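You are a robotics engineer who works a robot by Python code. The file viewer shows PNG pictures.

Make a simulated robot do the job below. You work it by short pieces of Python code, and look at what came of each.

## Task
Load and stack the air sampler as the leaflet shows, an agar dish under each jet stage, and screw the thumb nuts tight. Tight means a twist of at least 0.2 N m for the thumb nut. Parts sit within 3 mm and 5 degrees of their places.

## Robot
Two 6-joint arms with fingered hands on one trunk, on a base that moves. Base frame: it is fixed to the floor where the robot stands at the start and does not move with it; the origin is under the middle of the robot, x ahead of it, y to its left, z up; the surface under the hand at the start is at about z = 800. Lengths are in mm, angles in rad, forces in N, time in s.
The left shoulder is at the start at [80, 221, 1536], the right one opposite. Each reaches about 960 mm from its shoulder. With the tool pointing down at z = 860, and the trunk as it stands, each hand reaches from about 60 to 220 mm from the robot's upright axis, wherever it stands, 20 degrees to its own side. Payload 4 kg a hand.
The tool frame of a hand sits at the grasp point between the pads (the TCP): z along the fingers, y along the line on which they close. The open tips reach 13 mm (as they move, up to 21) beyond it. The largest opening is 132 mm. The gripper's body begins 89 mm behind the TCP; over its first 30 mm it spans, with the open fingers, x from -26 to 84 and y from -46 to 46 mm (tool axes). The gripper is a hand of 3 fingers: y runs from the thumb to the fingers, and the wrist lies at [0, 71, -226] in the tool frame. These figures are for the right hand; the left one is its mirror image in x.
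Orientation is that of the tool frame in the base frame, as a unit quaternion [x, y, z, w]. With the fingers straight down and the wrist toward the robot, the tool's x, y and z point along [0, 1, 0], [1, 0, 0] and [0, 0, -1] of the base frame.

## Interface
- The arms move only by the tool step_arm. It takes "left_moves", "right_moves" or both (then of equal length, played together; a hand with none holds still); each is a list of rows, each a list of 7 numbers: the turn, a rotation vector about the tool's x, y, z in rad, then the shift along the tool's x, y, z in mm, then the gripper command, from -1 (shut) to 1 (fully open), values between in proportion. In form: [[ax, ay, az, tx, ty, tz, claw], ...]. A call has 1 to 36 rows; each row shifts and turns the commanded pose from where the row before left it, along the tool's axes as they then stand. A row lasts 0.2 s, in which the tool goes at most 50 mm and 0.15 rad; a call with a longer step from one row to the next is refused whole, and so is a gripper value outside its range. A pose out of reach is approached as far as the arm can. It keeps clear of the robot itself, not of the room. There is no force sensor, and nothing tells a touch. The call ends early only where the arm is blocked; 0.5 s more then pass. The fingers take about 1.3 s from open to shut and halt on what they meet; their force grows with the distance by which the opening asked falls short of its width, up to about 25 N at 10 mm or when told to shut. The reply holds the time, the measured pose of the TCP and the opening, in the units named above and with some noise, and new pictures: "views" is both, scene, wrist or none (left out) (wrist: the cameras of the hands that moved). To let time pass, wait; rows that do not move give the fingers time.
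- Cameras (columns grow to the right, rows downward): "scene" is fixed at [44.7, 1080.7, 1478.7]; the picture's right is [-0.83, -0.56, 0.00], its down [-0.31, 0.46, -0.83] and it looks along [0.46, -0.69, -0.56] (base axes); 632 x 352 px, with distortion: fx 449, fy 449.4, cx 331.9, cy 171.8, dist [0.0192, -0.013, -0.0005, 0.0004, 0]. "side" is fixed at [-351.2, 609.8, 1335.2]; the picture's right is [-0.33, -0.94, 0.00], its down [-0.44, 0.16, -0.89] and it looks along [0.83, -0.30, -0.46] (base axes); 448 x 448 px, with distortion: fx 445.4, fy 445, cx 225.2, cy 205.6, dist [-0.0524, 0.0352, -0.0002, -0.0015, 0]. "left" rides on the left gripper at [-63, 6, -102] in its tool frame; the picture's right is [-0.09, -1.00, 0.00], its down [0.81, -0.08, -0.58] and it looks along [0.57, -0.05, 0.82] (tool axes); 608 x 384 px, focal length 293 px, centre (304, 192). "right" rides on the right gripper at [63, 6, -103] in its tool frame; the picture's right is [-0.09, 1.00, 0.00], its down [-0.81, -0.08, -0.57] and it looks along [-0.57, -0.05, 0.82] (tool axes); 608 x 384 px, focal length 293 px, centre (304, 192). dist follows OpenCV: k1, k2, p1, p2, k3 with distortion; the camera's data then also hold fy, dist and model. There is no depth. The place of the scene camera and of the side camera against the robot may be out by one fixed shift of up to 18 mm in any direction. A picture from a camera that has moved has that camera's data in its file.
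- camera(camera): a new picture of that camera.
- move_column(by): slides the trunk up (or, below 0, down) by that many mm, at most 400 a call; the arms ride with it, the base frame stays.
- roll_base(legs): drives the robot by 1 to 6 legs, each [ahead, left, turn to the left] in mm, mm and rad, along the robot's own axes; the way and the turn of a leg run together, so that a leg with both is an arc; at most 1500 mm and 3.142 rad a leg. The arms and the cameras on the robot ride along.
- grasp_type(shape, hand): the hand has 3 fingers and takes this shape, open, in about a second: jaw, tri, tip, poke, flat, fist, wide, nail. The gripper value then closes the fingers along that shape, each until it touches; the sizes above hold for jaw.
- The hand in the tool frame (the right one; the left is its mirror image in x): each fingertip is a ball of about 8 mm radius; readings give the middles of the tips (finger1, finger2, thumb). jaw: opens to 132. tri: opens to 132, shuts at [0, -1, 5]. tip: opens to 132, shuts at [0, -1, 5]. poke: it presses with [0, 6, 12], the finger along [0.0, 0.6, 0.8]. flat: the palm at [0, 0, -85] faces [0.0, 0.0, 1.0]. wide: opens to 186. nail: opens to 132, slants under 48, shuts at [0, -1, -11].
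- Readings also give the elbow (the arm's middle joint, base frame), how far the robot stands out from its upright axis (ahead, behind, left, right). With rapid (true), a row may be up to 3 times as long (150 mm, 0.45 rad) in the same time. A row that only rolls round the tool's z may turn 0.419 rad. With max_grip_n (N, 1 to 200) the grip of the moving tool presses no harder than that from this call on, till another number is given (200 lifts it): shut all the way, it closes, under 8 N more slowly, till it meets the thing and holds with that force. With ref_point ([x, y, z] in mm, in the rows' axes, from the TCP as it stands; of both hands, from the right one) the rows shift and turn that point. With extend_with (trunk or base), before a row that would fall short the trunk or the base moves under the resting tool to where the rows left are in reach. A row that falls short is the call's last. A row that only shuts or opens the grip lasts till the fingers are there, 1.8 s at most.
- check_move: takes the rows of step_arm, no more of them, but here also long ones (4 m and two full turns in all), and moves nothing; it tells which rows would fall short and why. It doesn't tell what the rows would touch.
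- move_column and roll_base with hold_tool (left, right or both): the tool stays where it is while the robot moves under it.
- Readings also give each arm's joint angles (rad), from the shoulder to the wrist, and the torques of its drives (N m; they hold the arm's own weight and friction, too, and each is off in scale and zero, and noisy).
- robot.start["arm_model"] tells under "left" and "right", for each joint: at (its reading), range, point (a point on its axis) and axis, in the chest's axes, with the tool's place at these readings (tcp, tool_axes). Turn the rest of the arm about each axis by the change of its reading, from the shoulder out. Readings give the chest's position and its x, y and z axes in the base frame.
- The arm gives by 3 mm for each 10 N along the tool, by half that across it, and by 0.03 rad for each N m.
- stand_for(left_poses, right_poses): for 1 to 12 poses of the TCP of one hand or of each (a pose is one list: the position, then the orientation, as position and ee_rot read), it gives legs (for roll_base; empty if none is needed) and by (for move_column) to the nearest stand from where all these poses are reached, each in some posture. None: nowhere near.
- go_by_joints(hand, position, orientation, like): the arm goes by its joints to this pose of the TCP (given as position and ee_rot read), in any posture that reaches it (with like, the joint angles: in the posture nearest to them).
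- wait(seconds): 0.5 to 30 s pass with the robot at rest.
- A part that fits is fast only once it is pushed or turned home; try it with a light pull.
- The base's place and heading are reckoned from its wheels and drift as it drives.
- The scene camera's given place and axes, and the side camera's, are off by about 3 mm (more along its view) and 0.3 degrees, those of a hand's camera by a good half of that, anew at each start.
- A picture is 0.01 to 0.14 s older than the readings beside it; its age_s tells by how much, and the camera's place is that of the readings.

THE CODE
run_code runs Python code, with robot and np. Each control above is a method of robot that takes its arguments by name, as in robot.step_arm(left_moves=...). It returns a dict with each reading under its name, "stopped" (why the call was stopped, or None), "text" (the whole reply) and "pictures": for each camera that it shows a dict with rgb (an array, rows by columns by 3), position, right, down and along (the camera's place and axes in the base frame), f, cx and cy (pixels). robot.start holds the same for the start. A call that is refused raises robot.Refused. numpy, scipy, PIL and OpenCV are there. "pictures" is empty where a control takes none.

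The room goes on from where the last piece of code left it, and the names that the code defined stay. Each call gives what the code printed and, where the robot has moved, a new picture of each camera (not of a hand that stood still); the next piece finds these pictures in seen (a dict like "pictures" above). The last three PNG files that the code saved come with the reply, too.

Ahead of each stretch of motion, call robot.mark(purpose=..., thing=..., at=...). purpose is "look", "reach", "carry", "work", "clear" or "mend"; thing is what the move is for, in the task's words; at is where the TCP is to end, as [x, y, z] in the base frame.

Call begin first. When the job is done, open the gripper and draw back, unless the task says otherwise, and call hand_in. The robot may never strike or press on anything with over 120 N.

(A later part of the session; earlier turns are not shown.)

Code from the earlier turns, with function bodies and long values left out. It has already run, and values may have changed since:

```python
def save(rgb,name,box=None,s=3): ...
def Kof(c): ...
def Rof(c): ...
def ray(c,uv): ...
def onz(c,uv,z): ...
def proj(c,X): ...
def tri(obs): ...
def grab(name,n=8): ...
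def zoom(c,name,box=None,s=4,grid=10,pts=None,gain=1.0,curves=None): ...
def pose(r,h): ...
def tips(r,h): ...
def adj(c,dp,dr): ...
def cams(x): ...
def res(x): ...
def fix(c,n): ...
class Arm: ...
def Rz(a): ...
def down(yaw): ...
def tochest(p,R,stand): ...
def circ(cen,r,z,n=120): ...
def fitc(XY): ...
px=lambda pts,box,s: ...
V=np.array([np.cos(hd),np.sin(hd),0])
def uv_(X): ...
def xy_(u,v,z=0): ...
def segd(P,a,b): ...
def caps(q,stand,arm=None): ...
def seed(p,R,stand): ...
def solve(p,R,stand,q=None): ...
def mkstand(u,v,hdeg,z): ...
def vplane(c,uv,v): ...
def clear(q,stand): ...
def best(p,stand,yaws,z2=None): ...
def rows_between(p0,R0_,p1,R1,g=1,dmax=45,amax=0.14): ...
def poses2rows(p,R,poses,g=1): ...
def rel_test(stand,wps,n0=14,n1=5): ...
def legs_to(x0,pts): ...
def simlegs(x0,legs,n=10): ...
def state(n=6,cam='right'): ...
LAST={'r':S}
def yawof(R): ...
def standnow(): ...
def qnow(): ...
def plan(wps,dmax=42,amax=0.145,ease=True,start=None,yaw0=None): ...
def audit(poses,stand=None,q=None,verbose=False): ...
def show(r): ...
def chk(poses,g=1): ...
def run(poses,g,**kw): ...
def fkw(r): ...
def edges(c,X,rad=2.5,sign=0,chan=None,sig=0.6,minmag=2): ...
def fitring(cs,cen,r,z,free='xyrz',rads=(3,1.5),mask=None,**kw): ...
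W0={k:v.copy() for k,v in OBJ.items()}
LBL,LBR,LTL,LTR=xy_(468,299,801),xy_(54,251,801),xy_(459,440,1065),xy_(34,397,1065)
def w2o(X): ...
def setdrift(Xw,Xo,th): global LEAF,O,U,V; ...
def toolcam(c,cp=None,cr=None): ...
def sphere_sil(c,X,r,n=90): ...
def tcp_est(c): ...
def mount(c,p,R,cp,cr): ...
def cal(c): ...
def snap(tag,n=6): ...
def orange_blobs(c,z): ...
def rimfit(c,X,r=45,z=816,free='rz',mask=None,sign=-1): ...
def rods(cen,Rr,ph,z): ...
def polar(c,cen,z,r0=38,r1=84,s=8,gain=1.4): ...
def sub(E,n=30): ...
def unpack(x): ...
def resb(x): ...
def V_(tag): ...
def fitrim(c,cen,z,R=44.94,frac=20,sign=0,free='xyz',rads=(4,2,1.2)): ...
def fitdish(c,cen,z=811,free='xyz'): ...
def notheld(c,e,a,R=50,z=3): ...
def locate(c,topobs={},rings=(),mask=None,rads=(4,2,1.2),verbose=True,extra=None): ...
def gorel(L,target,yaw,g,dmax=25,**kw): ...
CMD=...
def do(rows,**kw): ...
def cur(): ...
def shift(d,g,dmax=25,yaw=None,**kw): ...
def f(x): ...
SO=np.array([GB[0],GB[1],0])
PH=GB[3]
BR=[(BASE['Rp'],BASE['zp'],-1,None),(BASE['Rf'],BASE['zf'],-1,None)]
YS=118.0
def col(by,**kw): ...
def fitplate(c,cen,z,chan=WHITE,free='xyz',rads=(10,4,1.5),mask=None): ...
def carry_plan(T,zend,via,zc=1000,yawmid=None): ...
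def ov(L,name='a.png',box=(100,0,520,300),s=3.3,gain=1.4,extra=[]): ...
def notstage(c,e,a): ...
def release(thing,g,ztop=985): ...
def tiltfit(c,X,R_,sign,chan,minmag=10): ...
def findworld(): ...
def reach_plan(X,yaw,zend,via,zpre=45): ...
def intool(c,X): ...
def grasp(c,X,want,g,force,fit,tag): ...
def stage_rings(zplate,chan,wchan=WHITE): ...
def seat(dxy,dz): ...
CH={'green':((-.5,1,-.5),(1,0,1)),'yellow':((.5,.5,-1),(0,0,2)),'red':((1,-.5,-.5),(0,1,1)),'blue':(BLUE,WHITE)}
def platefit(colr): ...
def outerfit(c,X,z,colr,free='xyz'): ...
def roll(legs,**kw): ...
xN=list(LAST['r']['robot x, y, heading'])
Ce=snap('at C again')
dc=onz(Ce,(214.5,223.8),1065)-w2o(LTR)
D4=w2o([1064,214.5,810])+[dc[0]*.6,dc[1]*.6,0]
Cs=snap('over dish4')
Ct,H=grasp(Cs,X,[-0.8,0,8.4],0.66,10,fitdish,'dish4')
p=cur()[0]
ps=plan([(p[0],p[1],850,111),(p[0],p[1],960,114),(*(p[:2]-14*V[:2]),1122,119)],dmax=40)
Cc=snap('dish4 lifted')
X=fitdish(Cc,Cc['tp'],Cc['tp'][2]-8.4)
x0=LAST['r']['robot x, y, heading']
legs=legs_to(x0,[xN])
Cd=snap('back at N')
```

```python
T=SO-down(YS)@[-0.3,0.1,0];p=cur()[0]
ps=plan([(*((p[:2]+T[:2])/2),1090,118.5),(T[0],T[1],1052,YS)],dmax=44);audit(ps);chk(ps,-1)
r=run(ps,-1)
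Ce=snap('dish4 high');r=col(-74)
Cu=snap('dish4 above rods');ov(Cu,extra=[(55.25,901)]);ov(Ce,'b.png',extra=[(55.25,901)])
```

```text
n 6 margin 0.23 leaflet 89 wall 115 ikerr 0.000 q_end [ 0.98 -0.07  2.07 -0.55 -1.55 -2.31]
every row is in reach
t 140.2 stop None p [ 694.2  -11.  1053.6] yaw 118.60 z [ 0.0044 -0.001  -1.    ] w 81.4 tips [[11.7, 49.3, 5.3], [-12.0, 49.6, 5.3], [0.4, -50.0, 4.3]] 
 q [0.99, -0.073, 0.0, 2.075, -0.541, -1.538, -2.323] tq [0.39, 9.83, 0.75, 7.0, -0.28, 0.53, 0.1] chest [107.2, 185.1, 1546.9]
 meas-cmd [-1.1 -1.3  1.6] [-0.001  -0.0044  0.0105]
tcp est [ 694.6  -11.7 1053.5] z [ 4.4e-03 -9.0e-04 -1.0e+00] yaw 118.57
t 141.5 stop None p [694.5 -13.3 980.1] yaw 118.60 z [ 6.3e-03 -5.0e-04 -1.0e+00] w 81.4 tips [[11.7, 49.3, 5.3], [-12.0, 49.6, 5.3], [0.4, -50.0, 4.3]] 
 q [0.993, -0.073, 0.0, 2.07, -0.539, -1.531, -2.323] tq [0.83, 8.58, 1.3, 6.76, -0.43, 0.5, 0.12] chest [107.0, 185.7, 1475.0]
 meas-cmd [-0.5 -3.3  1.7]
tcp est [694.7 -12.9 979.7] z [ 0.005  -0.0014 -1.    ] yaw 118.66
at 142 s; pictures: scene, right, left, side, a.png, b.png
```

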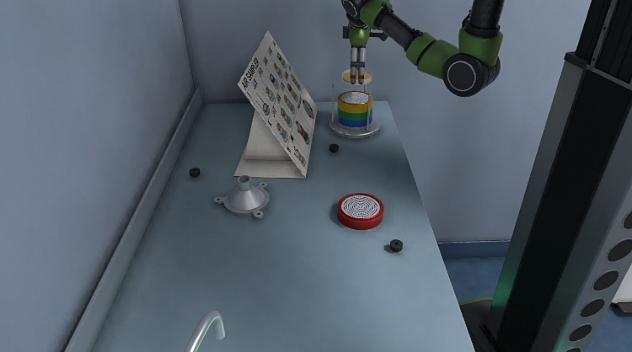

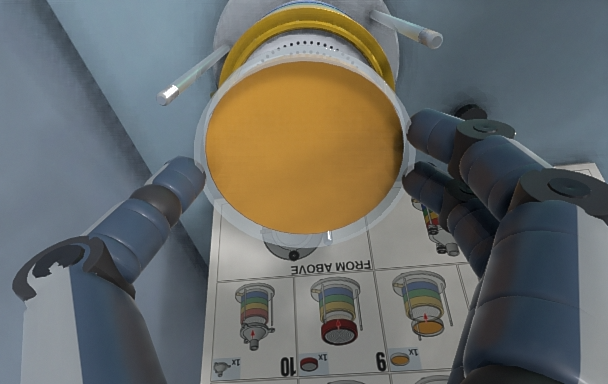

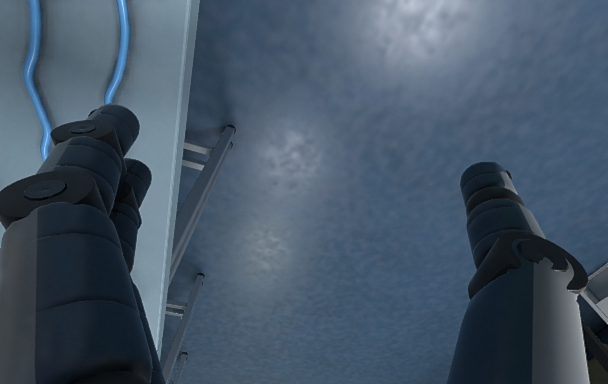

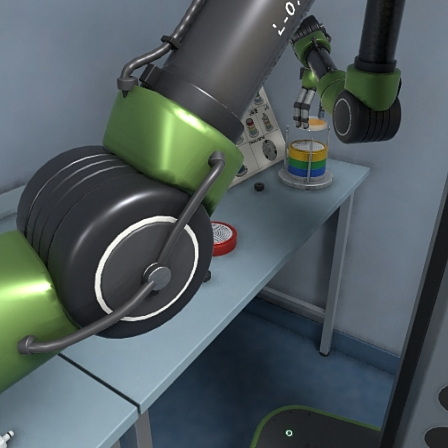

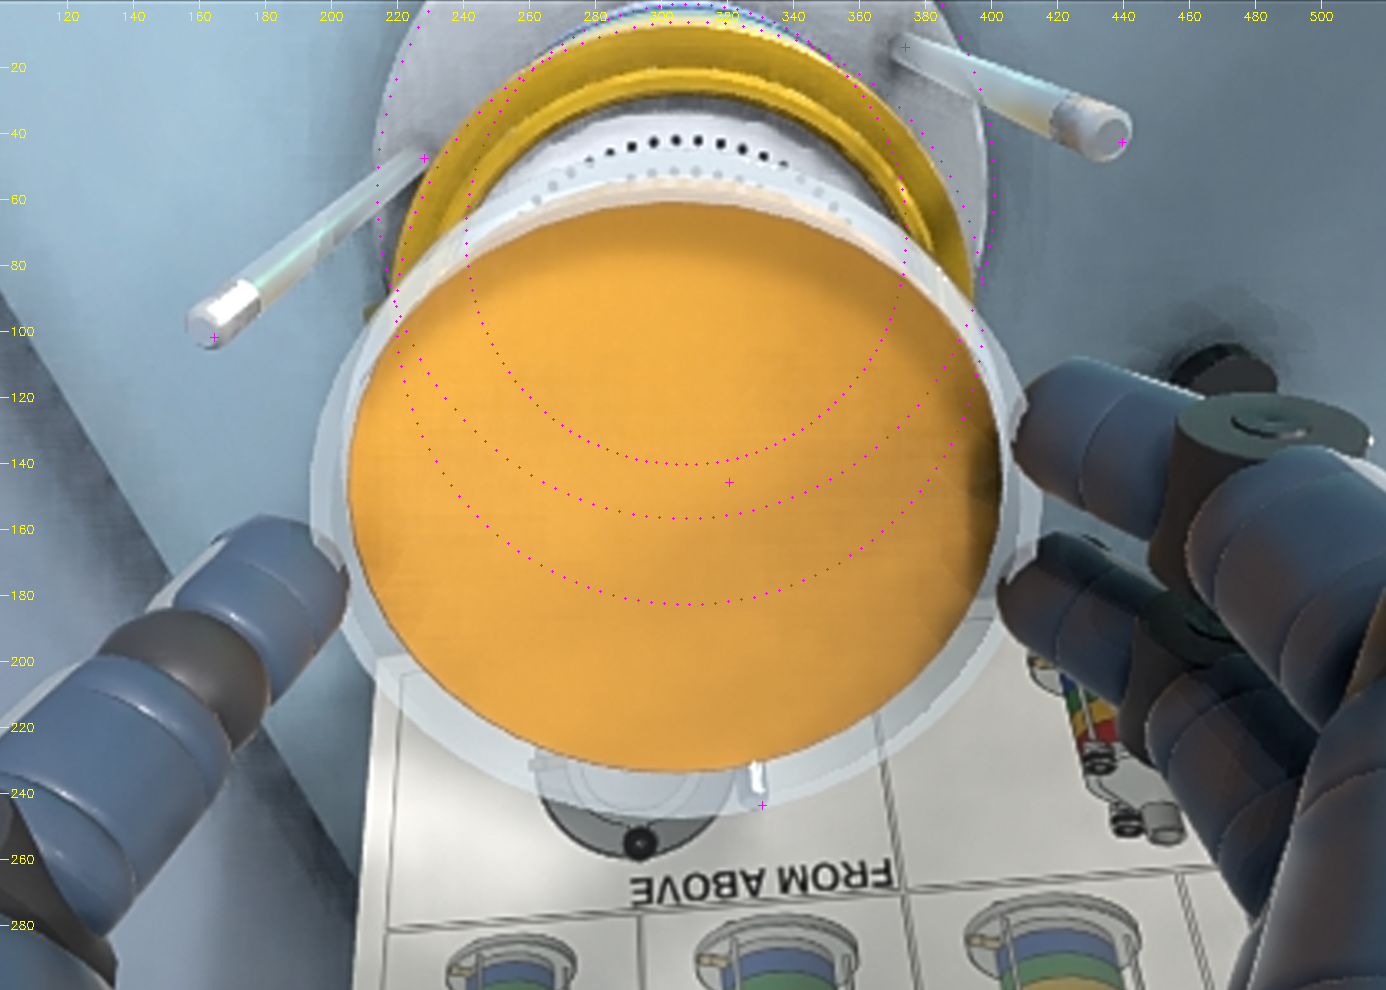

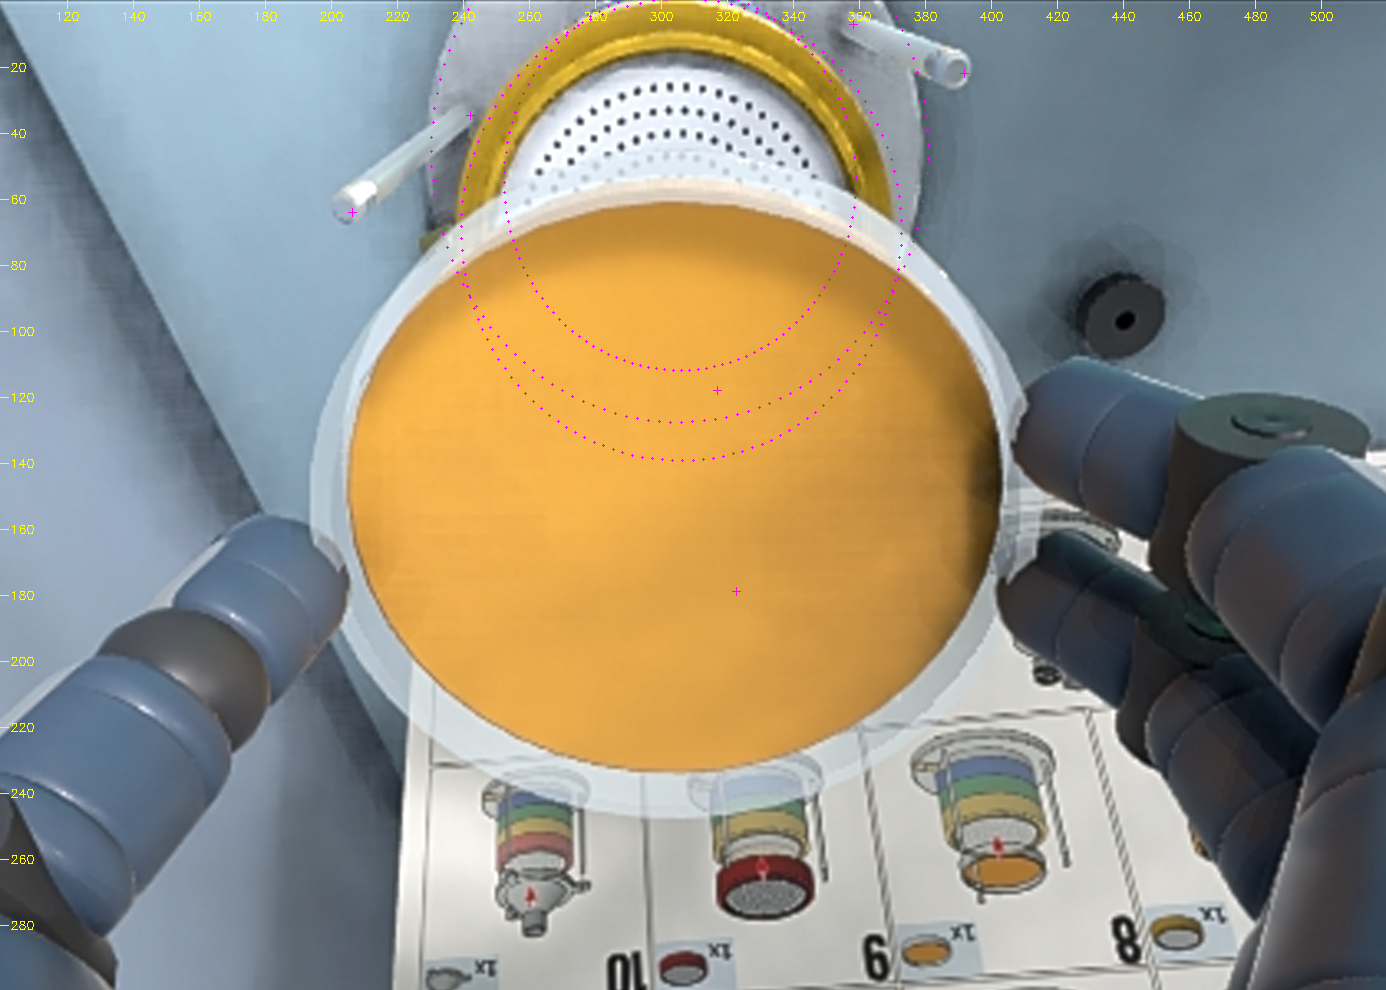

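```python
RG=stage_rings(902,*CH['yellow'])
Le=locate(Ce,{1:(389.8,20.3),2:(204.3,62)},RG[:2],notheld);Lu=locate(Cu,{1:(436.5,39.5),2:(161.7,99.5)},RG[:2],notheld)
dd=((Le['tp']-Ce['tp'])+(Lu['tp']-Cu['tp']))/2;SO=SO-[dd[0],dd[1],0];print(SO);setdrift((699.68,-0.57),SO,-0.0235)
Lu=locate(Cu,{1:(436.5,39.5),2:(161.7,99.5)},RG[:2],notheld);X=fitdish(Lu,Lu['tp'],Lu['tp'][2]-9.2);print(X-SO)
CMD['p']=Cu['tp'].copy();CMD['R']=down(118.6);YS=118.2
r=shift([SO[0]-X[0],SO[1]-X[1],921-X[2]],-1,dmax=28,yaw=YS)
Cv=snap('dish4 near seat');Lv=locate(Cv,{},RG[:2],notheld);X=fitdish(Lv,Lv['tp'],Lv['tp'][2]-9.2);print(X-SO)
ov(Lv,extra=[(55.25,901)])
```

```text
pose corr [-0.43  1.41  0.62  0.66  1.56  4.25] n [31, 49] med [0.27, 0.33] tops [-1.4  3.1  0.   2.6] tcp-S [-1.29000e+00 -8.60000e-01  1.05407e+03] z [ 2.9e-03 -2.0e-04 -1.0e+00]
pose corr [ 0.19  1.43  0.75  1.49  1.85 -0.98] n [31, 24] med [0.11, 0.62] tops [-1.2  1.3  0.1  0.5] tcp-S [-6.0000e-01 -2.0100e+00  9.8041e+02] z [ 3.1e-03  1.0e-04 -1.0e+00]
[695.6088765  -10.88527246   0.        ]
pose corr [ 0.31  0.02  0.75  1.47  1.85 -0.96] n [31, 24] med [0.11, 0.62] tops [-1.2  1.3  0.1  0.5] tcp-S [-6.0000e-01 -2.0100e+00  9.8041e+02] z [ 3.1e-03  1.0e-04 -1.0e+00]
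agar [695.37 -12.64 971.18] res 0.05 n 148 in tool [-0.41  0.06  9.23]
[-2.38876503e-01 -1.75472754e+00  9.71180000e+02]
t 142.8 stop None p [695.6 -11.7 927.9] yaw 118.13 z [ 0.0024 -0.0015 -1.    ] w 81.4 tips [[11.7, 49.3, 5.3], [-12.0, 49.6, 5.3], [0.4, -50.0, 4.3]] 
 q [0.984, -0.106, 0.0, 1.948, -0.555, -1.408, -2.229] tq [-0.35, 9.1, 1.37, 7.14, -0.38, 0.3, 0.09] chest [106.8, 185.5, 1475.4]
 meas-cmd [ 0.7 -0.5 -1.6] [-0.0015 -0.0024 -0.0013]
tcp est [695.1 -10.9 927.9] z [ 0.0034 -0.0019 -1.    ] yaw 118.13
pose corr [-1.29 -0.14  0.17  2.02 -0.7  -0.  ] n [35, 64] med [0.14, 0.11] tops [] tcp-S [-1.830e+00 -1.800e-01  9.281e+02] z [ 4.1e-03  1.0e-04 -1.0e+00]
agar [694.16 -10.8  918.94] res 0.06 n 143 in tool [-0.43  0.07  9.16]
[-1.44887650e+00  8.52724633e-02  9.18940000e+02]
at 143 s; pictures: scene, right, side, a.png
```

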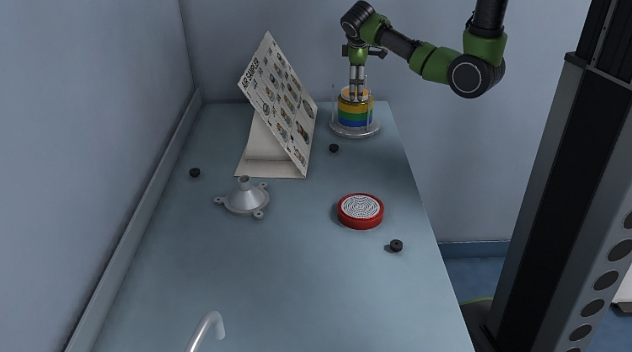

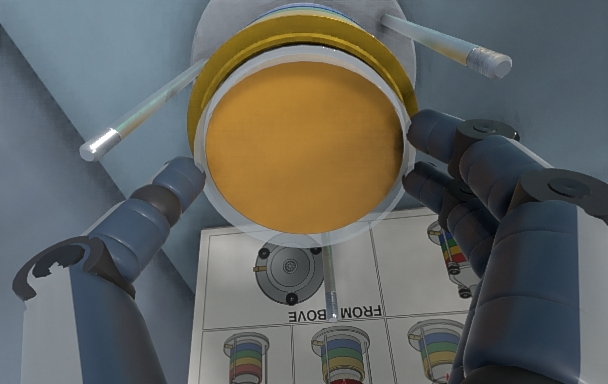

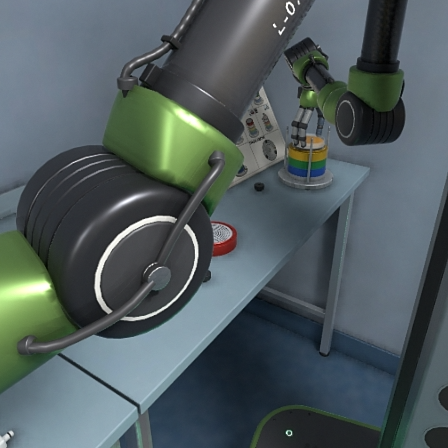

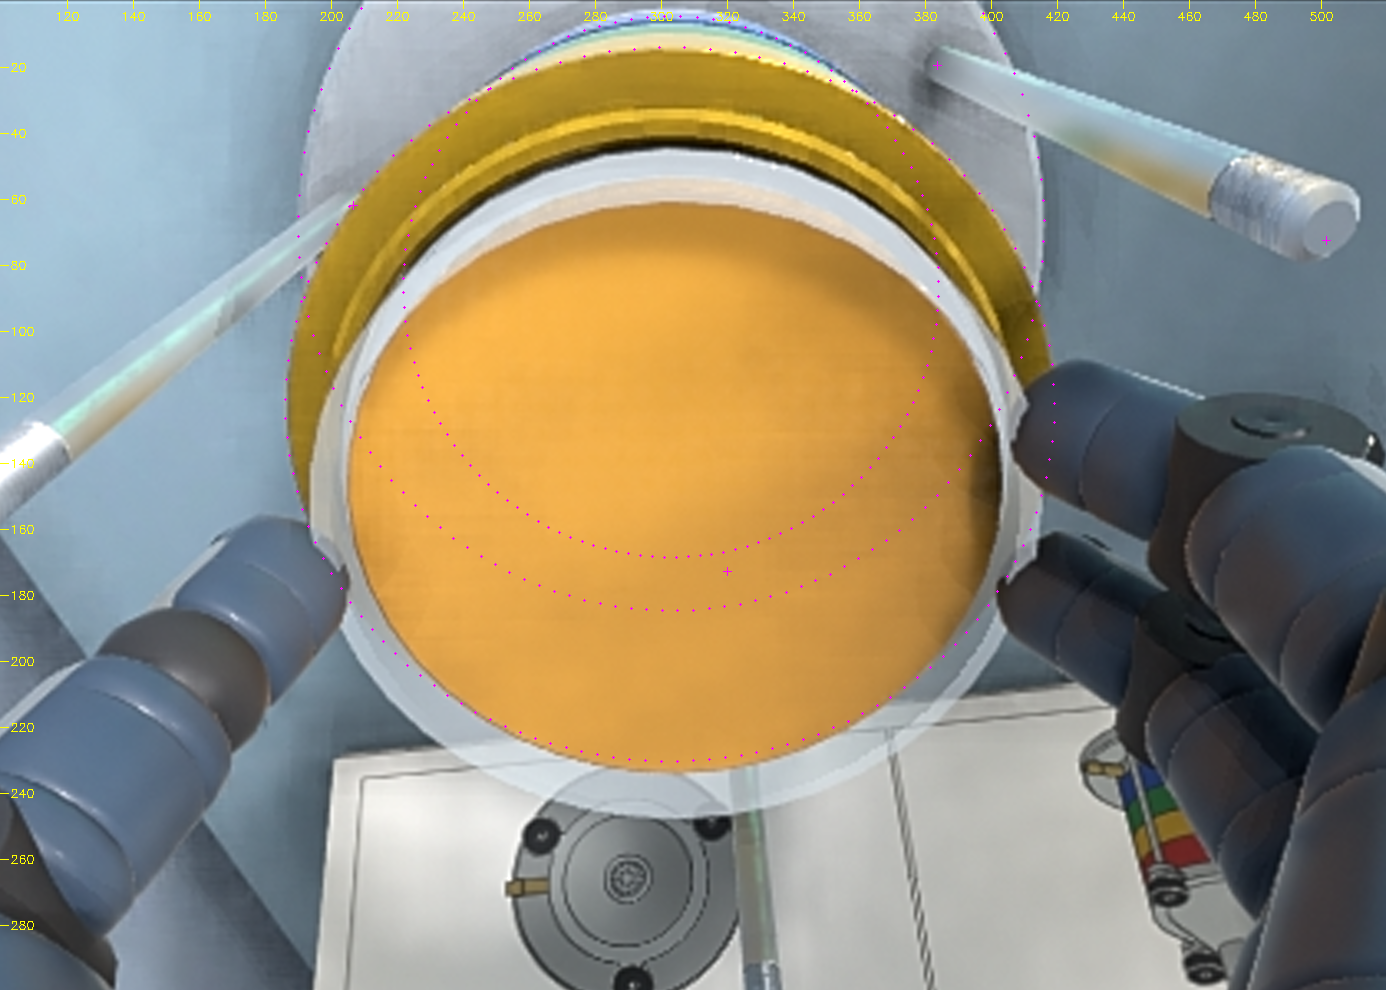

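```python
r=seat(SO[:2]-X[:2],X[2]-909.8+1.8)
Cw=snap('dish4 seated');Lw=locate(Cw,{},RG[:2],notheld);X=fitdish(Lw,Lw['tp'],Lw['tp'][2]-9);print(X-SO)
if abs(X[2]-909.8)<1.2 and np.hypot(*(X-SO)[:2])<1.6:
    r=release('agar dish',0.6)
    Cx=snap('dish4 placed');Lx=locate(Cx,{},RG[1:2]);X=fitdish(Lx,SO,909.8);print(X-SO);ov(Lx,box=(120,0,480,270),s=3.8,extra=[(55.25,901)])
RD=w2o([456.1,367.2,826]);ps=reach_plan(RD,185,846,[(*xy_(330,165,990),132),(*xy_(520,185,955),164)],zpre=50);audit(ps,verbose=True);chk(ps)
```

```text
t 144.0 stop None p [695.5 -12.2 918.9] yaw 118.13 z [ 1.9e-03  5.0e-04 -1.0e+00] w 81.5 tips [[11.7, 49.3, 5.3], [-12.0, 49.6, 5.3], [0.4, -50.0, 4.3]] 
 q [0.988, -0.105, 0.0, 1.918, -0.557, -1.384, -2.215] tq [-0.68, 9.14, 1.19, 6.58, -0.33, 0.36, 0.12] chest [106.7, 185.5, 1475.4]
 meas-cmd [-1.1 -0.8  0.8] [ 0.0009 -0.0013 -0.0009]
tcp est [696.  -11.5 918.3] z [ 2.1e-03  6.0e-04 -1.0e+00] yaw 118.09
pose corr [-0.73 -0.29  0.09  1.14 -1.11  0.  ] n [29, 70] med [0.21, 0.11] tops [] tcp-S [-3.1000e-01 -8.6000e-01  9.1839e+02] z [ 0.0032  0.0017 -1.    ]
agar [695.58 -11.4  909.34] res 0.06 n 146 in tool [-0.38  0.17  9.05]
[-2.88765026e-02 -5.14727537e-01  9.09340000e+02]
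t 146.2 stop None p [697.1 -10.1 983.9] yaw 118.13 z [ 0.0024 -0.0015 -1.    ] w 104.6 tips [[12.2, 61.2, 4.7], [-12.0, 61.7, 5.7], [-1.4, -63.0, 4.0]] 
 q [0.984, -0.065, 0.0, 2.072, -0.548, -1.548, -2.314] tq [0.1, 9.58, 1.39, 6.56, -0.36, 0.29, 0.03] chest [106.9, 185.4, 1475.3]
 meas-cmd [ 0.5  1.3 -1.1] [-0.0015 -0.0024 -0.0009]
tcp est [696.9  -9.7 984.1] z [ 0.0015 -0.0011 -1.    ] yaw 118.08
pose corr [-0.63 -0.96 -0.2  -0.02  0.6   0.  ] n [167] med [0.09] tops [] tcp-S [6.6000e-01 1.8000e-01 9.8389e+02] z [ 9.0e-04 -1.1e-03 -1.0e+00]
agar [696.02 -10.5  909.92] res 0.1 n 177 in tool [ 0.14  0.4  73.97]
[4.11123497e-01 3.85272463e-01 9.09920000e+02]
[208. 140. 987.] 120 [ 0.92 -0.09  2.11 -0.57 -1.58 -2.3 ] 0.0 173 135
[250. 149. 989.] 123 [ 0.81 -0.14  2.17 -0.59 -1.61 -2.26] 0.0 174 176
[292. 158. 990.] 128 [ 0.68 -0.19  2.21 -0.61 -1.64 -2.22] 0.0 167 219
[334. 166. 990.] 133 [ 0.54 -0.23  2.25 -0.63 -1.66 -2.18] 0.0 159 261
[377. 173. 987.] 138 [ 0.39 -0.26  2.26 -0.64 -1.67 -2.14] 0.0 149 305
[419. 179. 981.] 145 [ 0.24 -0.28  2.26 -0.65 -1.67 -2.1 ] 0.0 138 350
[461. 184. 972.] 153 [ 0.1  -0.29  2.24 -0.66 -1.66 -2.07] 0.0 126 395
[502. 186. 961.] 160 [-0.04 -0.3   2.21 -0.66 -1.63 -2.05] 0.0 116 418
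[538. 183. 948.] 168 [-0.17 -0.31  2.18 -0.65 -1.6  -2.03] 0.0 110 413
[569. 175. 930.] 176 [-0.28 -0.32  2.14 -0.64 -1.53 -2.02] 0.0 113 408
[601. 167. 903.] -177 [-0.38 -0.32  2.07 -0.64 -1.46 -1.98] 0.0 126 400
[622. 162. 867.] -175 [-0.46 -0.31  1.95 -0.66 -1.4  -1.89] 0.0 132 399
[628. 160. 846.] -175 [-0.48 -0.3   1.88 -0.67 -1.37 -1.84] 0.0 132 400
n 13 margin 0.30 leaflet 110 wall 135 ikerr 0.000 q_end [-0.48 -0.3   1.88 -0.67 -1.37 -1.84]
every row is in reach
at 146 s; pictures: scene, right, side, a.png
```

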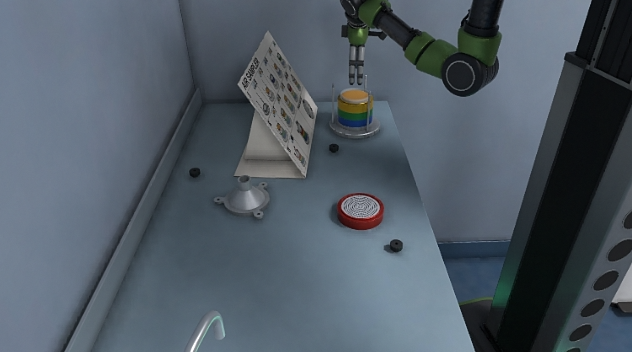

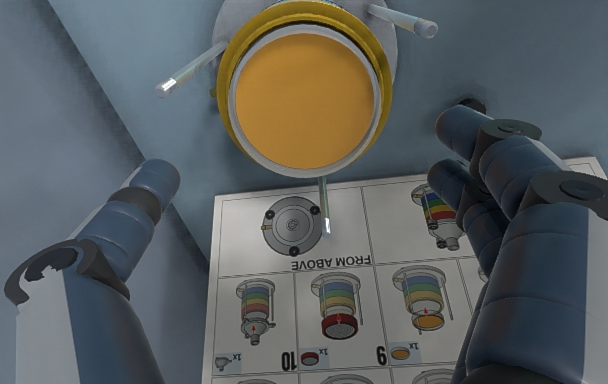

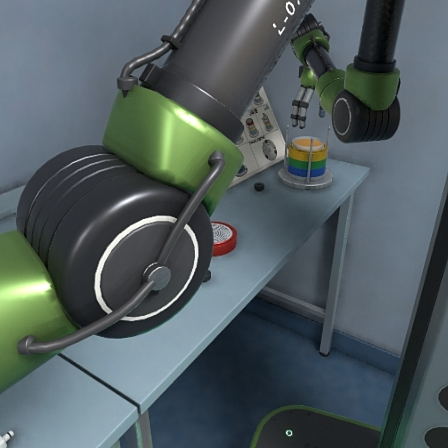

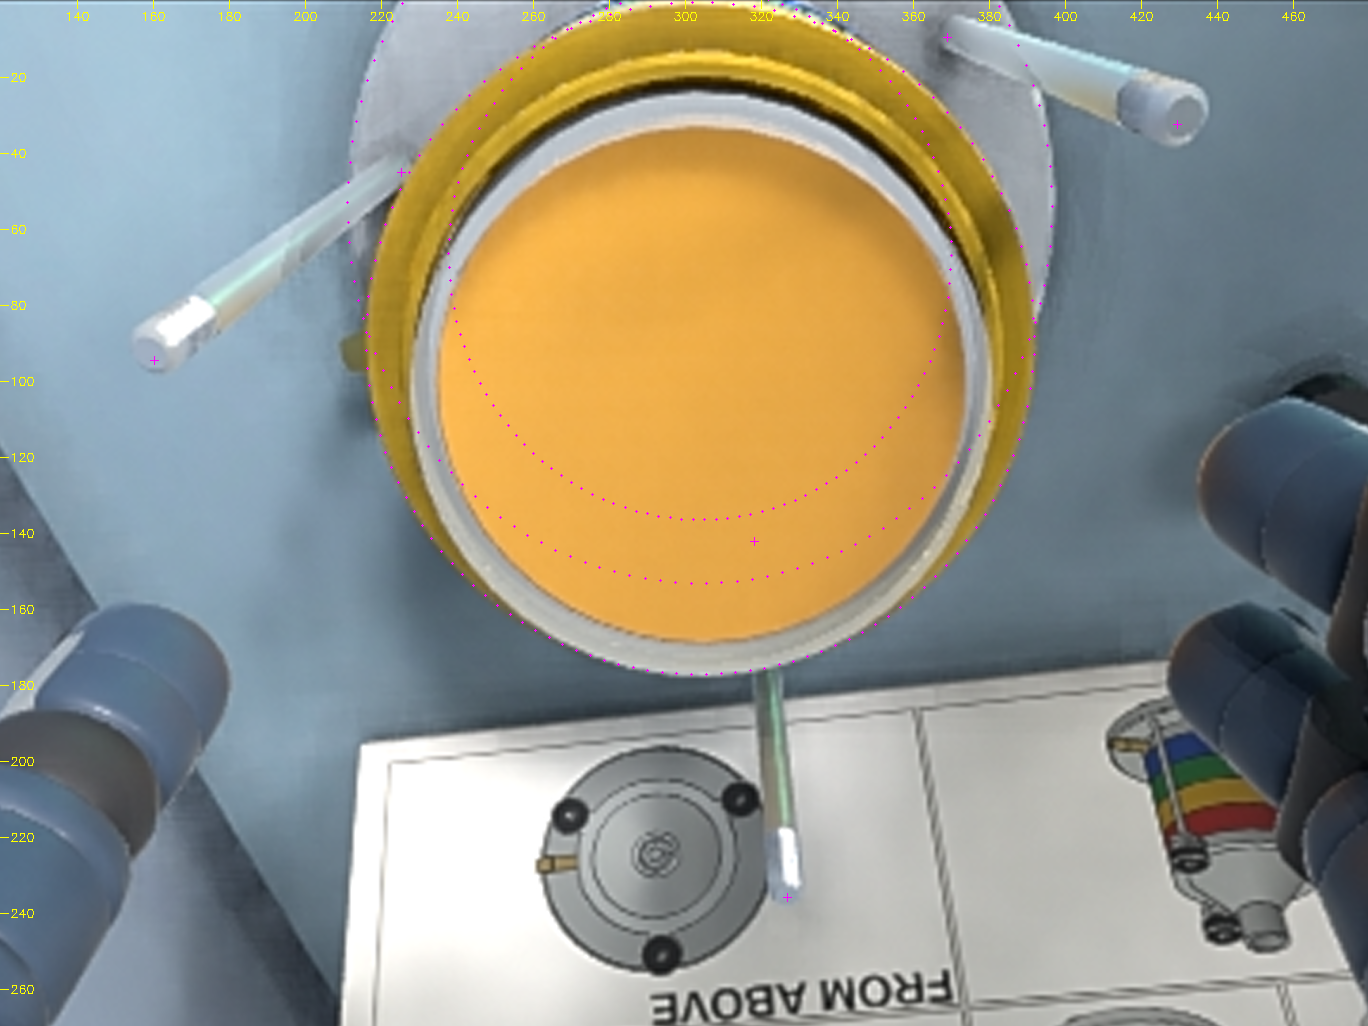

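```python
robot.mark(purpose='reach',thing='red jet stage',at=[float(RD[0]),float(RD[1]),821.0])
r=run(ps,1)
Cy=snap('over red');Xo=outerfit(Cy,RD,825,'red');X=platefit('red')(Cy,Xo,Xo[2]+0.9)
```

```text
t 149.6 stop None p [460.4 363.9 845.9] yaw -174.89 z [ 0.0043 -0.0012 -1.    ] w 131.9 tips [[12.3, 73.8, 5.1], [-12.5, 74.0, 4.7], [-0.2, -75.0, 3.7]] 
 q [-0.482, -0.304, 0.0, 1.883, -0.674, -1.365, -1.831] tq [1.38, 3.56, 1.52, 7.45, -0.34, 0.17, 0.0] chest [109.0, 185.4, 1475.9]
 meas-cmd [-0.3  1.4 -0.1] [-0.0012 -0.0043  0.0018]
tcp est [459.3 363.8 845.8] z [ 0.0035 -0.001  -1.    ] yaw -174.91
outer [462.8  362.75  55.25 824.64] 0.04 140
plate [462.79 362.56 825.6 ] res 0.05 n 180 in tool [ 1.54 -3.27 20.17]
at 150 s; pictures: scene, right, side
```

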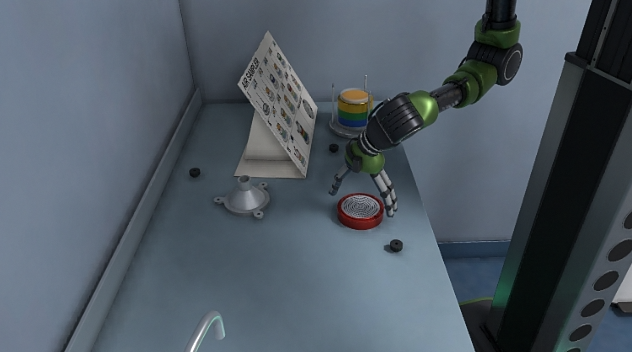

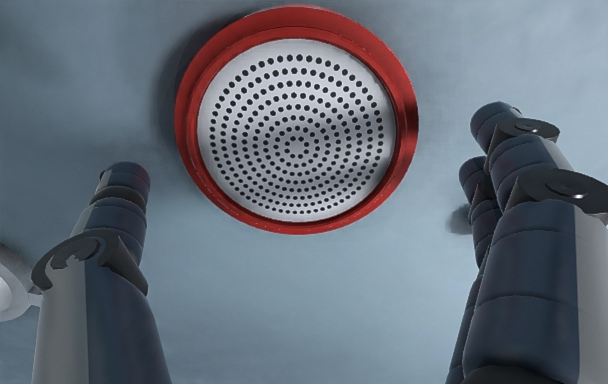

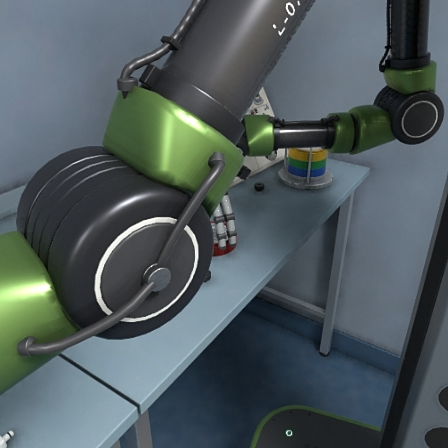

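```python
Cz,H=grasp(Cy,X,[-0.9,0,-4.8],1,20,platefit('red'),'red')
assert 100<LAST['r']['right_width']<108
T=SO-down(YS)@[H[0]-0.5,H[1],0]
ps=carry_plan(T,980,[(*xy_(560,180,930),171),(*xy_(370,172,996),137)],zc=997);audit(ps);chk(ps,-1)
robot.mark(purpose='carry',thing='red jet stage',at=[float(T[0]),float(T[1]),921.0])
r=run(ps,-1)
Ca=snap('red above rods');La=locate(Ca,{},BR[1:],notstage);X=platefit('red')(La,La['tp'],La['tp'][2]+5);ov(Ca,'b.png')
assert np.linalg.norm(La['tp']-Ca['tp'])<3 and np.hypot(*(X-SO)[:2])<4
r=shift([SO[0]-X[0],SO[1]-X[1],938-X[2]],-1,dmax=24,yaw=YS)
Cb=snap('red near seat');Lb=locate(Cb,{},BR[1:],notstage);X=platefit('red')(Lb,Lb['tp'],Lb['tp'][2]+5);print(X-SO);tiltfit(Lb,X,45.03,-1,CH['red'][1])
ov(Lb,extra=[(55.25,901)],box=(0,0,608,330),s=2.3)
```

```text
t 150.6 stop None p [466.1 361.4 821.1] yaw -175.06 z [ 0.0043 -0.0012 -1.    ] w 131.9 tips [[12.3, 73.8, 5.1], [-12.5, 74.0, 4.7], [-0.2, -75.0, 3.7]] 
 q [-0.463, -0.297, 0.0, 1.803, -0.682, -1.299, -1.799] tq [-0.98, 3.82, 1.45, 7.1, -0.52, 0.09, 0.09] chest [109.0, 185.4, 1475.9]
 meas-cmd [1.9 0.7 0.1] [-0.0009 -0.0032 -0.0014]
tcp est [464.7 361.8 821.4] z [ 0.0036 -0.001  -1.    ] yaw -174.97
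plate [463.21 361.94 825.89] res 0.04 n 180 in tool [-0.29  1.47 -4.54]
centre colour [104. 109. 116.]
t 152.4 stop None p [465.9 361.3 820.7] yaw -174.89 z [ 0.003  -0.0027 -1.    ] w 103.6 tips [[12.1, 58.2, 7.0], [-12.1, 60.5, 5.4], [0.3, -58.7, 4.6]] 
 q [-0.463, -0.297, 0.0, 1.803, -0.681, -1.299, -1.799] tq [-0.4, 4.99, 1.08, 7.68, -0.42, -0.05, 0.12] chest [109.2, 185.4, 1475.9]
 meas-cmd [ 1.3  0.4 -0.3] [-0.0022 -0.0011  0.0017]
tcp est [464.5 361.6 821. ] z [ 0.0023 -0.0017 -1.    ] yaw -174.87
plate [463.9  362.28 825.97] res 0.04 n 180 in tool [-0.69  0.52 -5.01]
n 14 margin 0.28 leaflet 107 wall 115 ikerr 0.000 q_end [ 0.98 -0.07  2.07 -0.55 -1.54 -2.31]
every row is in reach
t 155.9 stop None p [694.3 -12.  980.2] yaw 118.13 z [-5.0e-04  1.9e-03 -1.0e+00] w 103.1 tips [[12.1, 59.3, 4.6], [-11.6, 59.8, 4.4], [0.1, -59.4, 4.0]] 
 q [0.991, -0.068, 0.0, 2.065, -0.543, -1.543, -2.318] tq [-1.07, 9.15, 1.04, 7.26, -0.47, 0.57, 0.15] chest [107.9, 184.9, 1475.9]
 meas-cmd [-0.5 -0.1  0.2] [ 0.0019  0.0005 -0.0013]
tcp est [694.5 -12.3 980.7] z [-0.0012  0.0011 -1.    ] yaw 118.13
pose corr [ 0.45  0.11 -0.05  0.   -0.02 -0.  ] n [16] med [0.05] tops [] tcp-S [-6.2000e-01 -1.3400e+00  9.8068e+02] z [-0.0012  0.0011 -1.    ]
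plate [695.79 -11.17 985.73] res 0.07 n 180 in tool [-1.2   0.56 -5.05]
t 156.9 stop None p [694.5 -13.3 931.9] yaw 118.13 z [-1.9e-03 -5.0e-04 -1.0e+00] w 103.1 tips [[12.1, 59.3, 4.6], [-11.6, 59.8, 4.4], [0.1, -59.4, 4.0]] 
 q [0.991, -0.103, 0.0, 1.957, -0.552, -1.419, -2.244] tq [0.08, 8.59, 0.6, 7.85, -0.51, 0.39, 0.08] chest [108.0, 184.7, 1475.9]
 meas-cmd [-0.  -1.7 -0.4] [-0.0005  0.0019 -0.0013]
tcp est [694.1 -13.4 931.9] z [-2.5e-03 -9.0e-04 -1.0e+00] yaw 118.20
pose corr [-0.42  1.12  0.32  0.04  0.02  0.01] n [19] med [0.06] tops [] tcp-S [ -1.97  -1.39 932.25] z [-2.5e-03 -8.0e-04 -1.0e+00]
plate [694.46 -11.23 937.25] res 0.05 n 180 in tool [-1.2   0.54 -5.  ]
[-1.14887650e+00 -3.44727537e-01  9.37250000e+02]
tilt deg [ 0.09 -0.18] cen [694.5 -11.3 937.3]
at 157 s; pictures: scene, right, side, b.png, a.png
```

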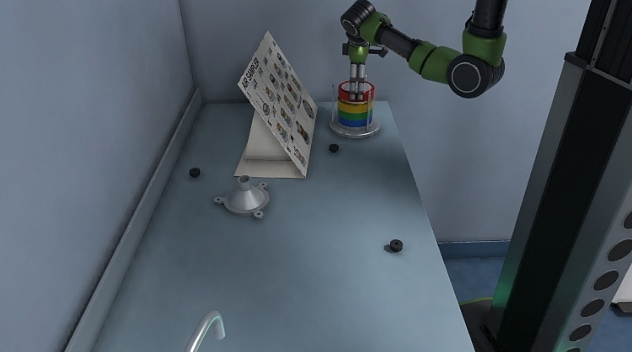

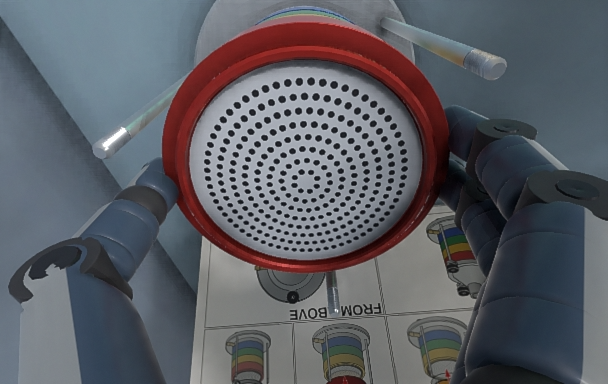

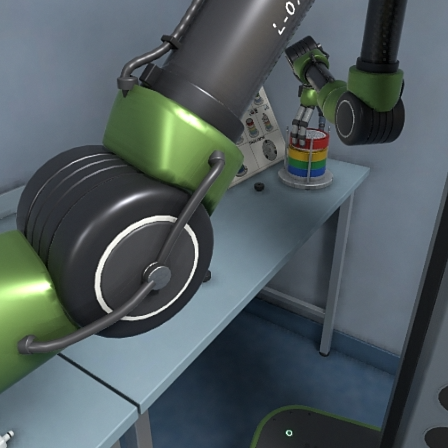

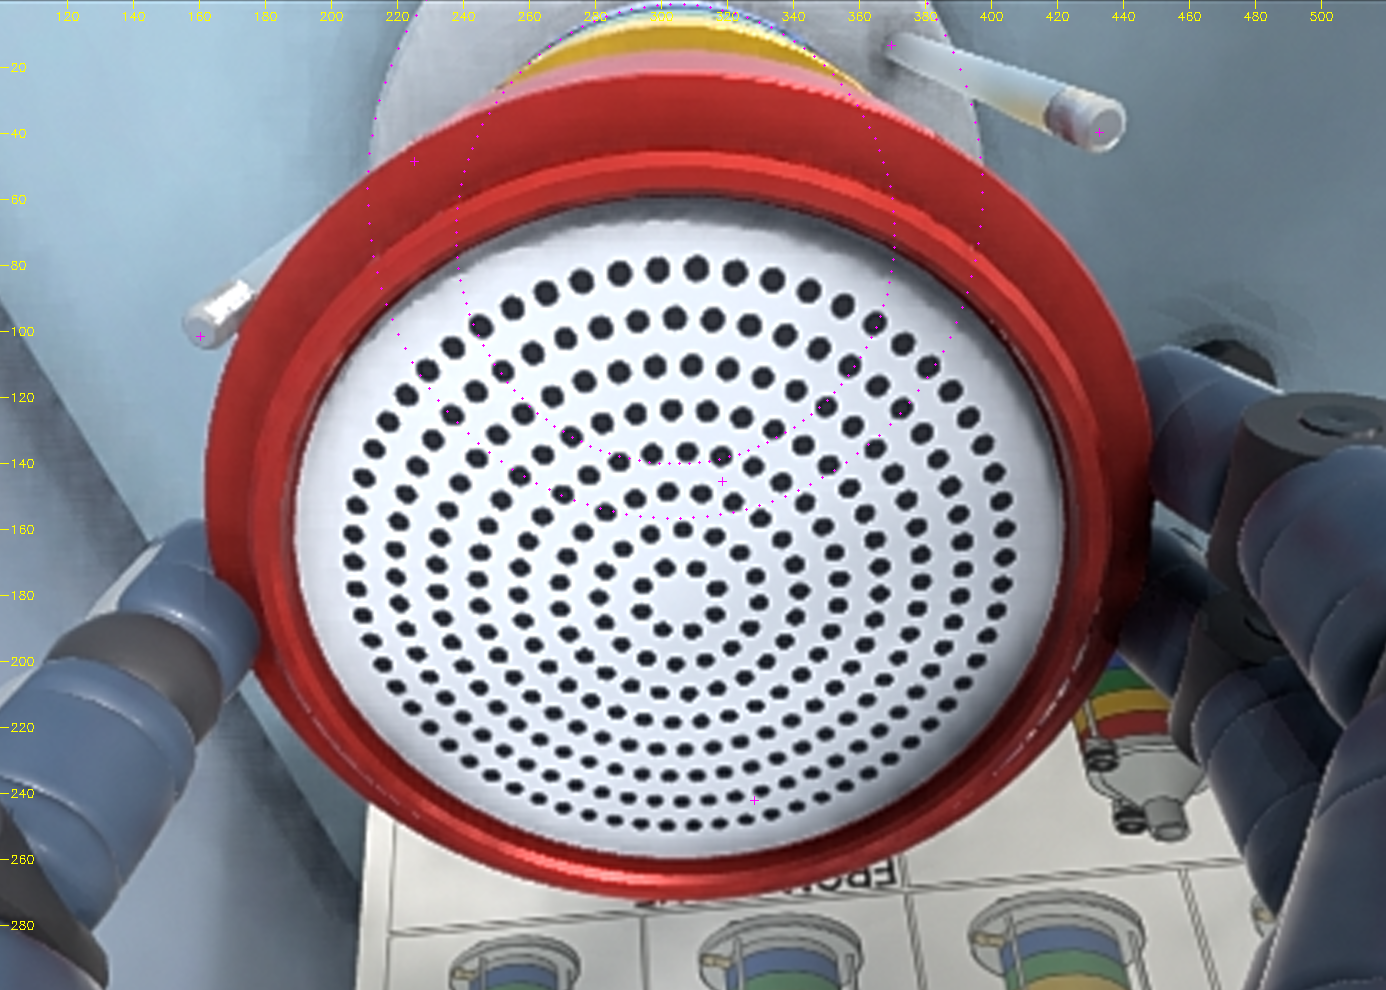

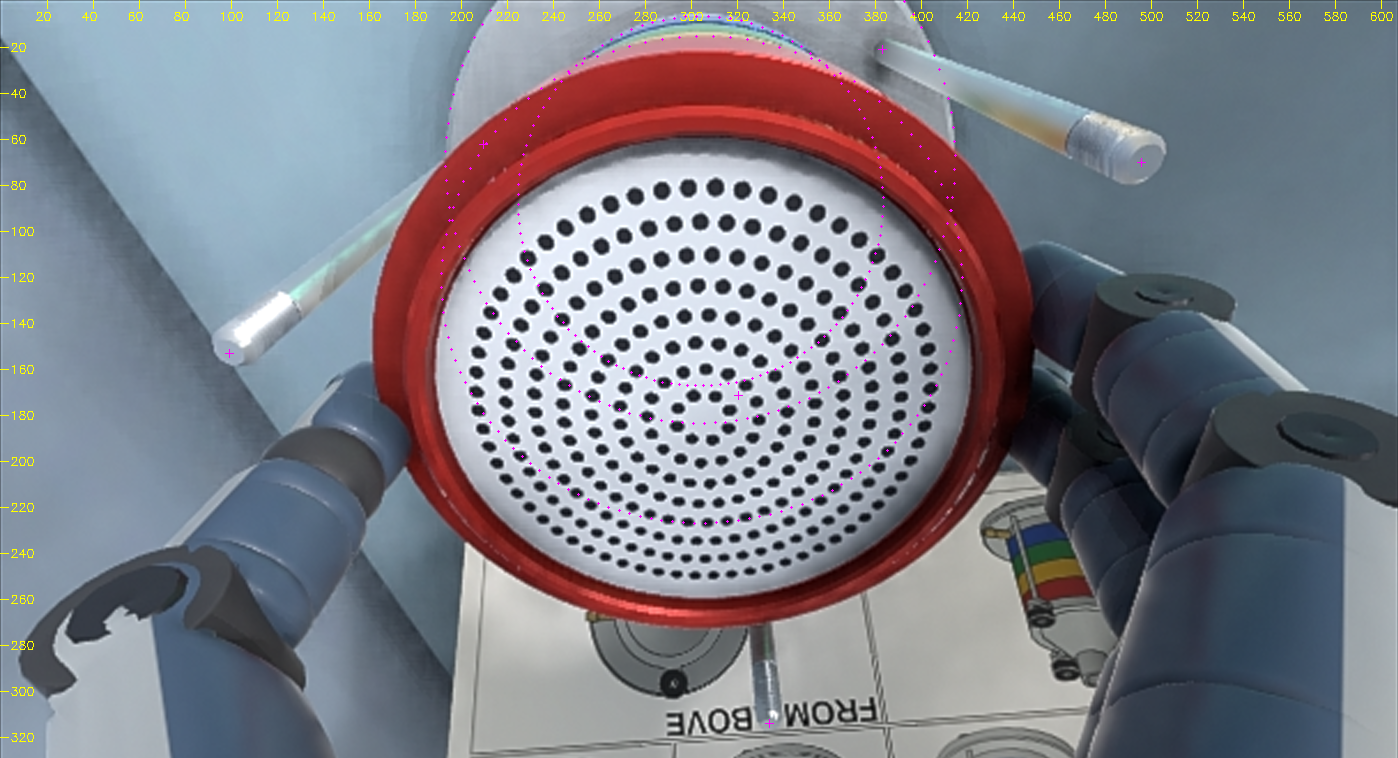

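```python
r=seat([1.0,0.4],X[2]-926+2.2)
Cc=snap('red seated');Lc=locate(Cc,{},BR[1:],notstage);X=platefit('red')(Lc,Lc['tp'],Lc['tp'][2]+5);print(X-SO);tiltfit(Lc,X,45.03,-1,CH['red'][1])
if abs(X[2]-926)<1.2 and np.hypot(*(X-SO)[:2])<1.8:
    r=release('red jet stage',0.88,ztop=990)
    Cd=snap('red placed');X=platefit('red')(Cd,SO,926);print(X-SO);tiltfit(Cd,X,45.03,-1,CH['red'][1]);outerfit(Cd,X,925,'red');ov(Cd,box=(120,0,480,270),s=3.8)
lug=w2o(np.array([W0['lug1'],W0['lug2'],W0['lug3']]));KC=lug.mean(0);an=np.degrees(np.arctan2(*(lug-KC)[:,1::-1].T));print(KC,an,np.degrees(PH))
YC=np.mean((an-35+60)%120-60)+35+83;print(YC)
ps=reach_plan(KC,YC,895,[(*xy_(330,175,995),122),(*xy_(520,285,975),123)],zpre=35);audit(ps+[(np.array([*KC[:2],815]),down(YC))],verbose=True);chk(ps+[(np.array([*KC[:2],815]),down(YC))])
```

```text
t 157.9 stop None p [695.1 -11.  919.5] yaw 118.24 z [ 0.001  -0.0039 -1.    ] w 103.0 tips [[12.1, 59.3, 4.6], [-11.6, 59.8, 4.4], [0.1, -59.4, 4.0]] 
 q [0.988, -0.103, 0.0, 1.92, -0.557, -1.389, -2.222] tq [-0.92, 7.68, 1.14, 6.19, -0.14, 0.09, 0.13] chest [107.5, 184.9, 1476.0]
 meas-cmd [-0.4  0.7  0.7] [-0.0038 -0.0015  0.001 ]
tcp est [695.  -11.1 919.8] z [-2.e-04 -3.e-03 -1.e+00] yaw 118.21
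pose corr [ 0.87 -0.44  0.39 -0.01 -0.02 -0.  ] n [22] med [0.05] tops [] tcp-S [ 2.3000e-01 -6.8000e-01  9.2016e+02] z [-2.e-04 -3.e-03 -1.e+00]
plate [696.67 -10.54 925.42] res 0.04 n 180 in tool [-1.21  0.5  -5.27]
[1.06112350e+00 3.45272463e-01 9.25420000e+02]
tilt deg [-0.01  0.06] cen [696.7 -10.5 925.4]
t 160.1 stop None p [695.8 -10.9 988.8] yaw 118.24 z [ 0.001  -0.0039 -1.    ] w 124.2 tips [[12.1, 71.3, 5.2], [-11.5, 70.6, 4.1], [0.3, -70.6, 4.4]] 
 q [0.988, -0.061, 0.0, 2.086, -0.545, -1.566, -2.33] tq [-0.61, 9.43, 1.0, 7.32, -0.3, 0.29, 0.0] chest [107.9, 184.7, 1475.8]
 meas-cmd [ 0.3  0.8 -1.2] [-0.0039 -0.001   0.001 ]
tcp est [695.7 -11.4 989.8] z [ 8.0e-04 -2.3e-03 -1.0e+00] yaw 118.21
plate [696.82 -10.83 926.57] res 0.06 n 180 in tool [-1.3   0.07 63.22]
[1.21112350e+00 5.52724633e-02 9.26570000e+02]
tilt deg [ 0.09 -0.  ] cen [696.8 -10.8 926.6]
outer [697.05 -10.73  55.25 925.24] 0.08 140
[718.05038312 472.02069766 813.4306687 ] [ 35.19359322 154.99759303 -84.92601382] 34.9279171833051
118.0883908129186
[208. 137. 991.] 119 [ 0.92 -0.09  2.12 -0.57 -1.6  -2.3 ] 0.0 177 135
[250. 147. 994.] 120 [ 0.8  -0.14  2.17 -0.61 -1.65 -2.23] 0.0 175 177
[291. 159. 995.] 121 [ 0.67 -0.17  2.2  -0.65 -1.71 -2.14] 0.0 171 218
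[331. 175. 995.] 122 [ 0.52 -0.16  2.2  -0.7  -1.79 -2.05] 0.0 161 257
[369. 195. 994.] 122 [ 0.39 -0.14  2.18 -0.73 -1.86 -1.96] 0.0 147 295
[406. 215. 991.] 123 [ 0.26 -0.1   2.13 -0.76 -1.93 -1.87] 0.0 132 333
[443. 236. 988.] 123 [ 0.15 -0.05  2.06 -0.77 -1.98 -1.78] 0.0 118 370
[480. 258. 982.] 123 [ 0.06  0.02  1.98 -0.78 -2.03 -1.7 ] 0.0 100 349
[515. 281. 976.] 123 [-0.02  0.09  1.87 -0.77 -2.05 -1.62] 0.0 80 326
[540. 314. 968.] 122 [-0.05  0.18  1.73 -0.75 -2.05 -1.54] 0.0 51 292
[550. 354. 957.] 119 [-0.05  0.29  1.54 -0.73 -2.02 -1.45] 0.0 16 249
[556. 394. 942.] 117 [-0.04  0.41  1.33 -0.69 -1.96 -1.36] 0.0 5 206
[564. 424. 914.] 117 [-0.04  0.51  1.09 -0.66 -1.85 -1.27] 0.0 38 176
[567. 433. 895.] 118 [-0.04  0.55  0.97 -0.65 -1.78 -1.23] 0.0 52 168
[567. 433. 815.] 118 [-0.04  0.7   0.45 -0.64 -1.49 -1.01] 0.0 78 168
n 15 margin -0.04 leaflet 5 wall 136 ikerr 0.000 q_end [-0.04  0.7   0.45 -0.64 -1.49 -1.01]
right hand would fall short: row 8, 9, 10, 11 (row 8: joint 5 at its end (1 is at the shoulder); short by 11.0 mm and 0.0 rad; another posture of the arm reaches the last pose; with extend_with the robot looks for a place from which the rows are in reach)
at 160 s; pictures: scene, right, side, a.png
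```

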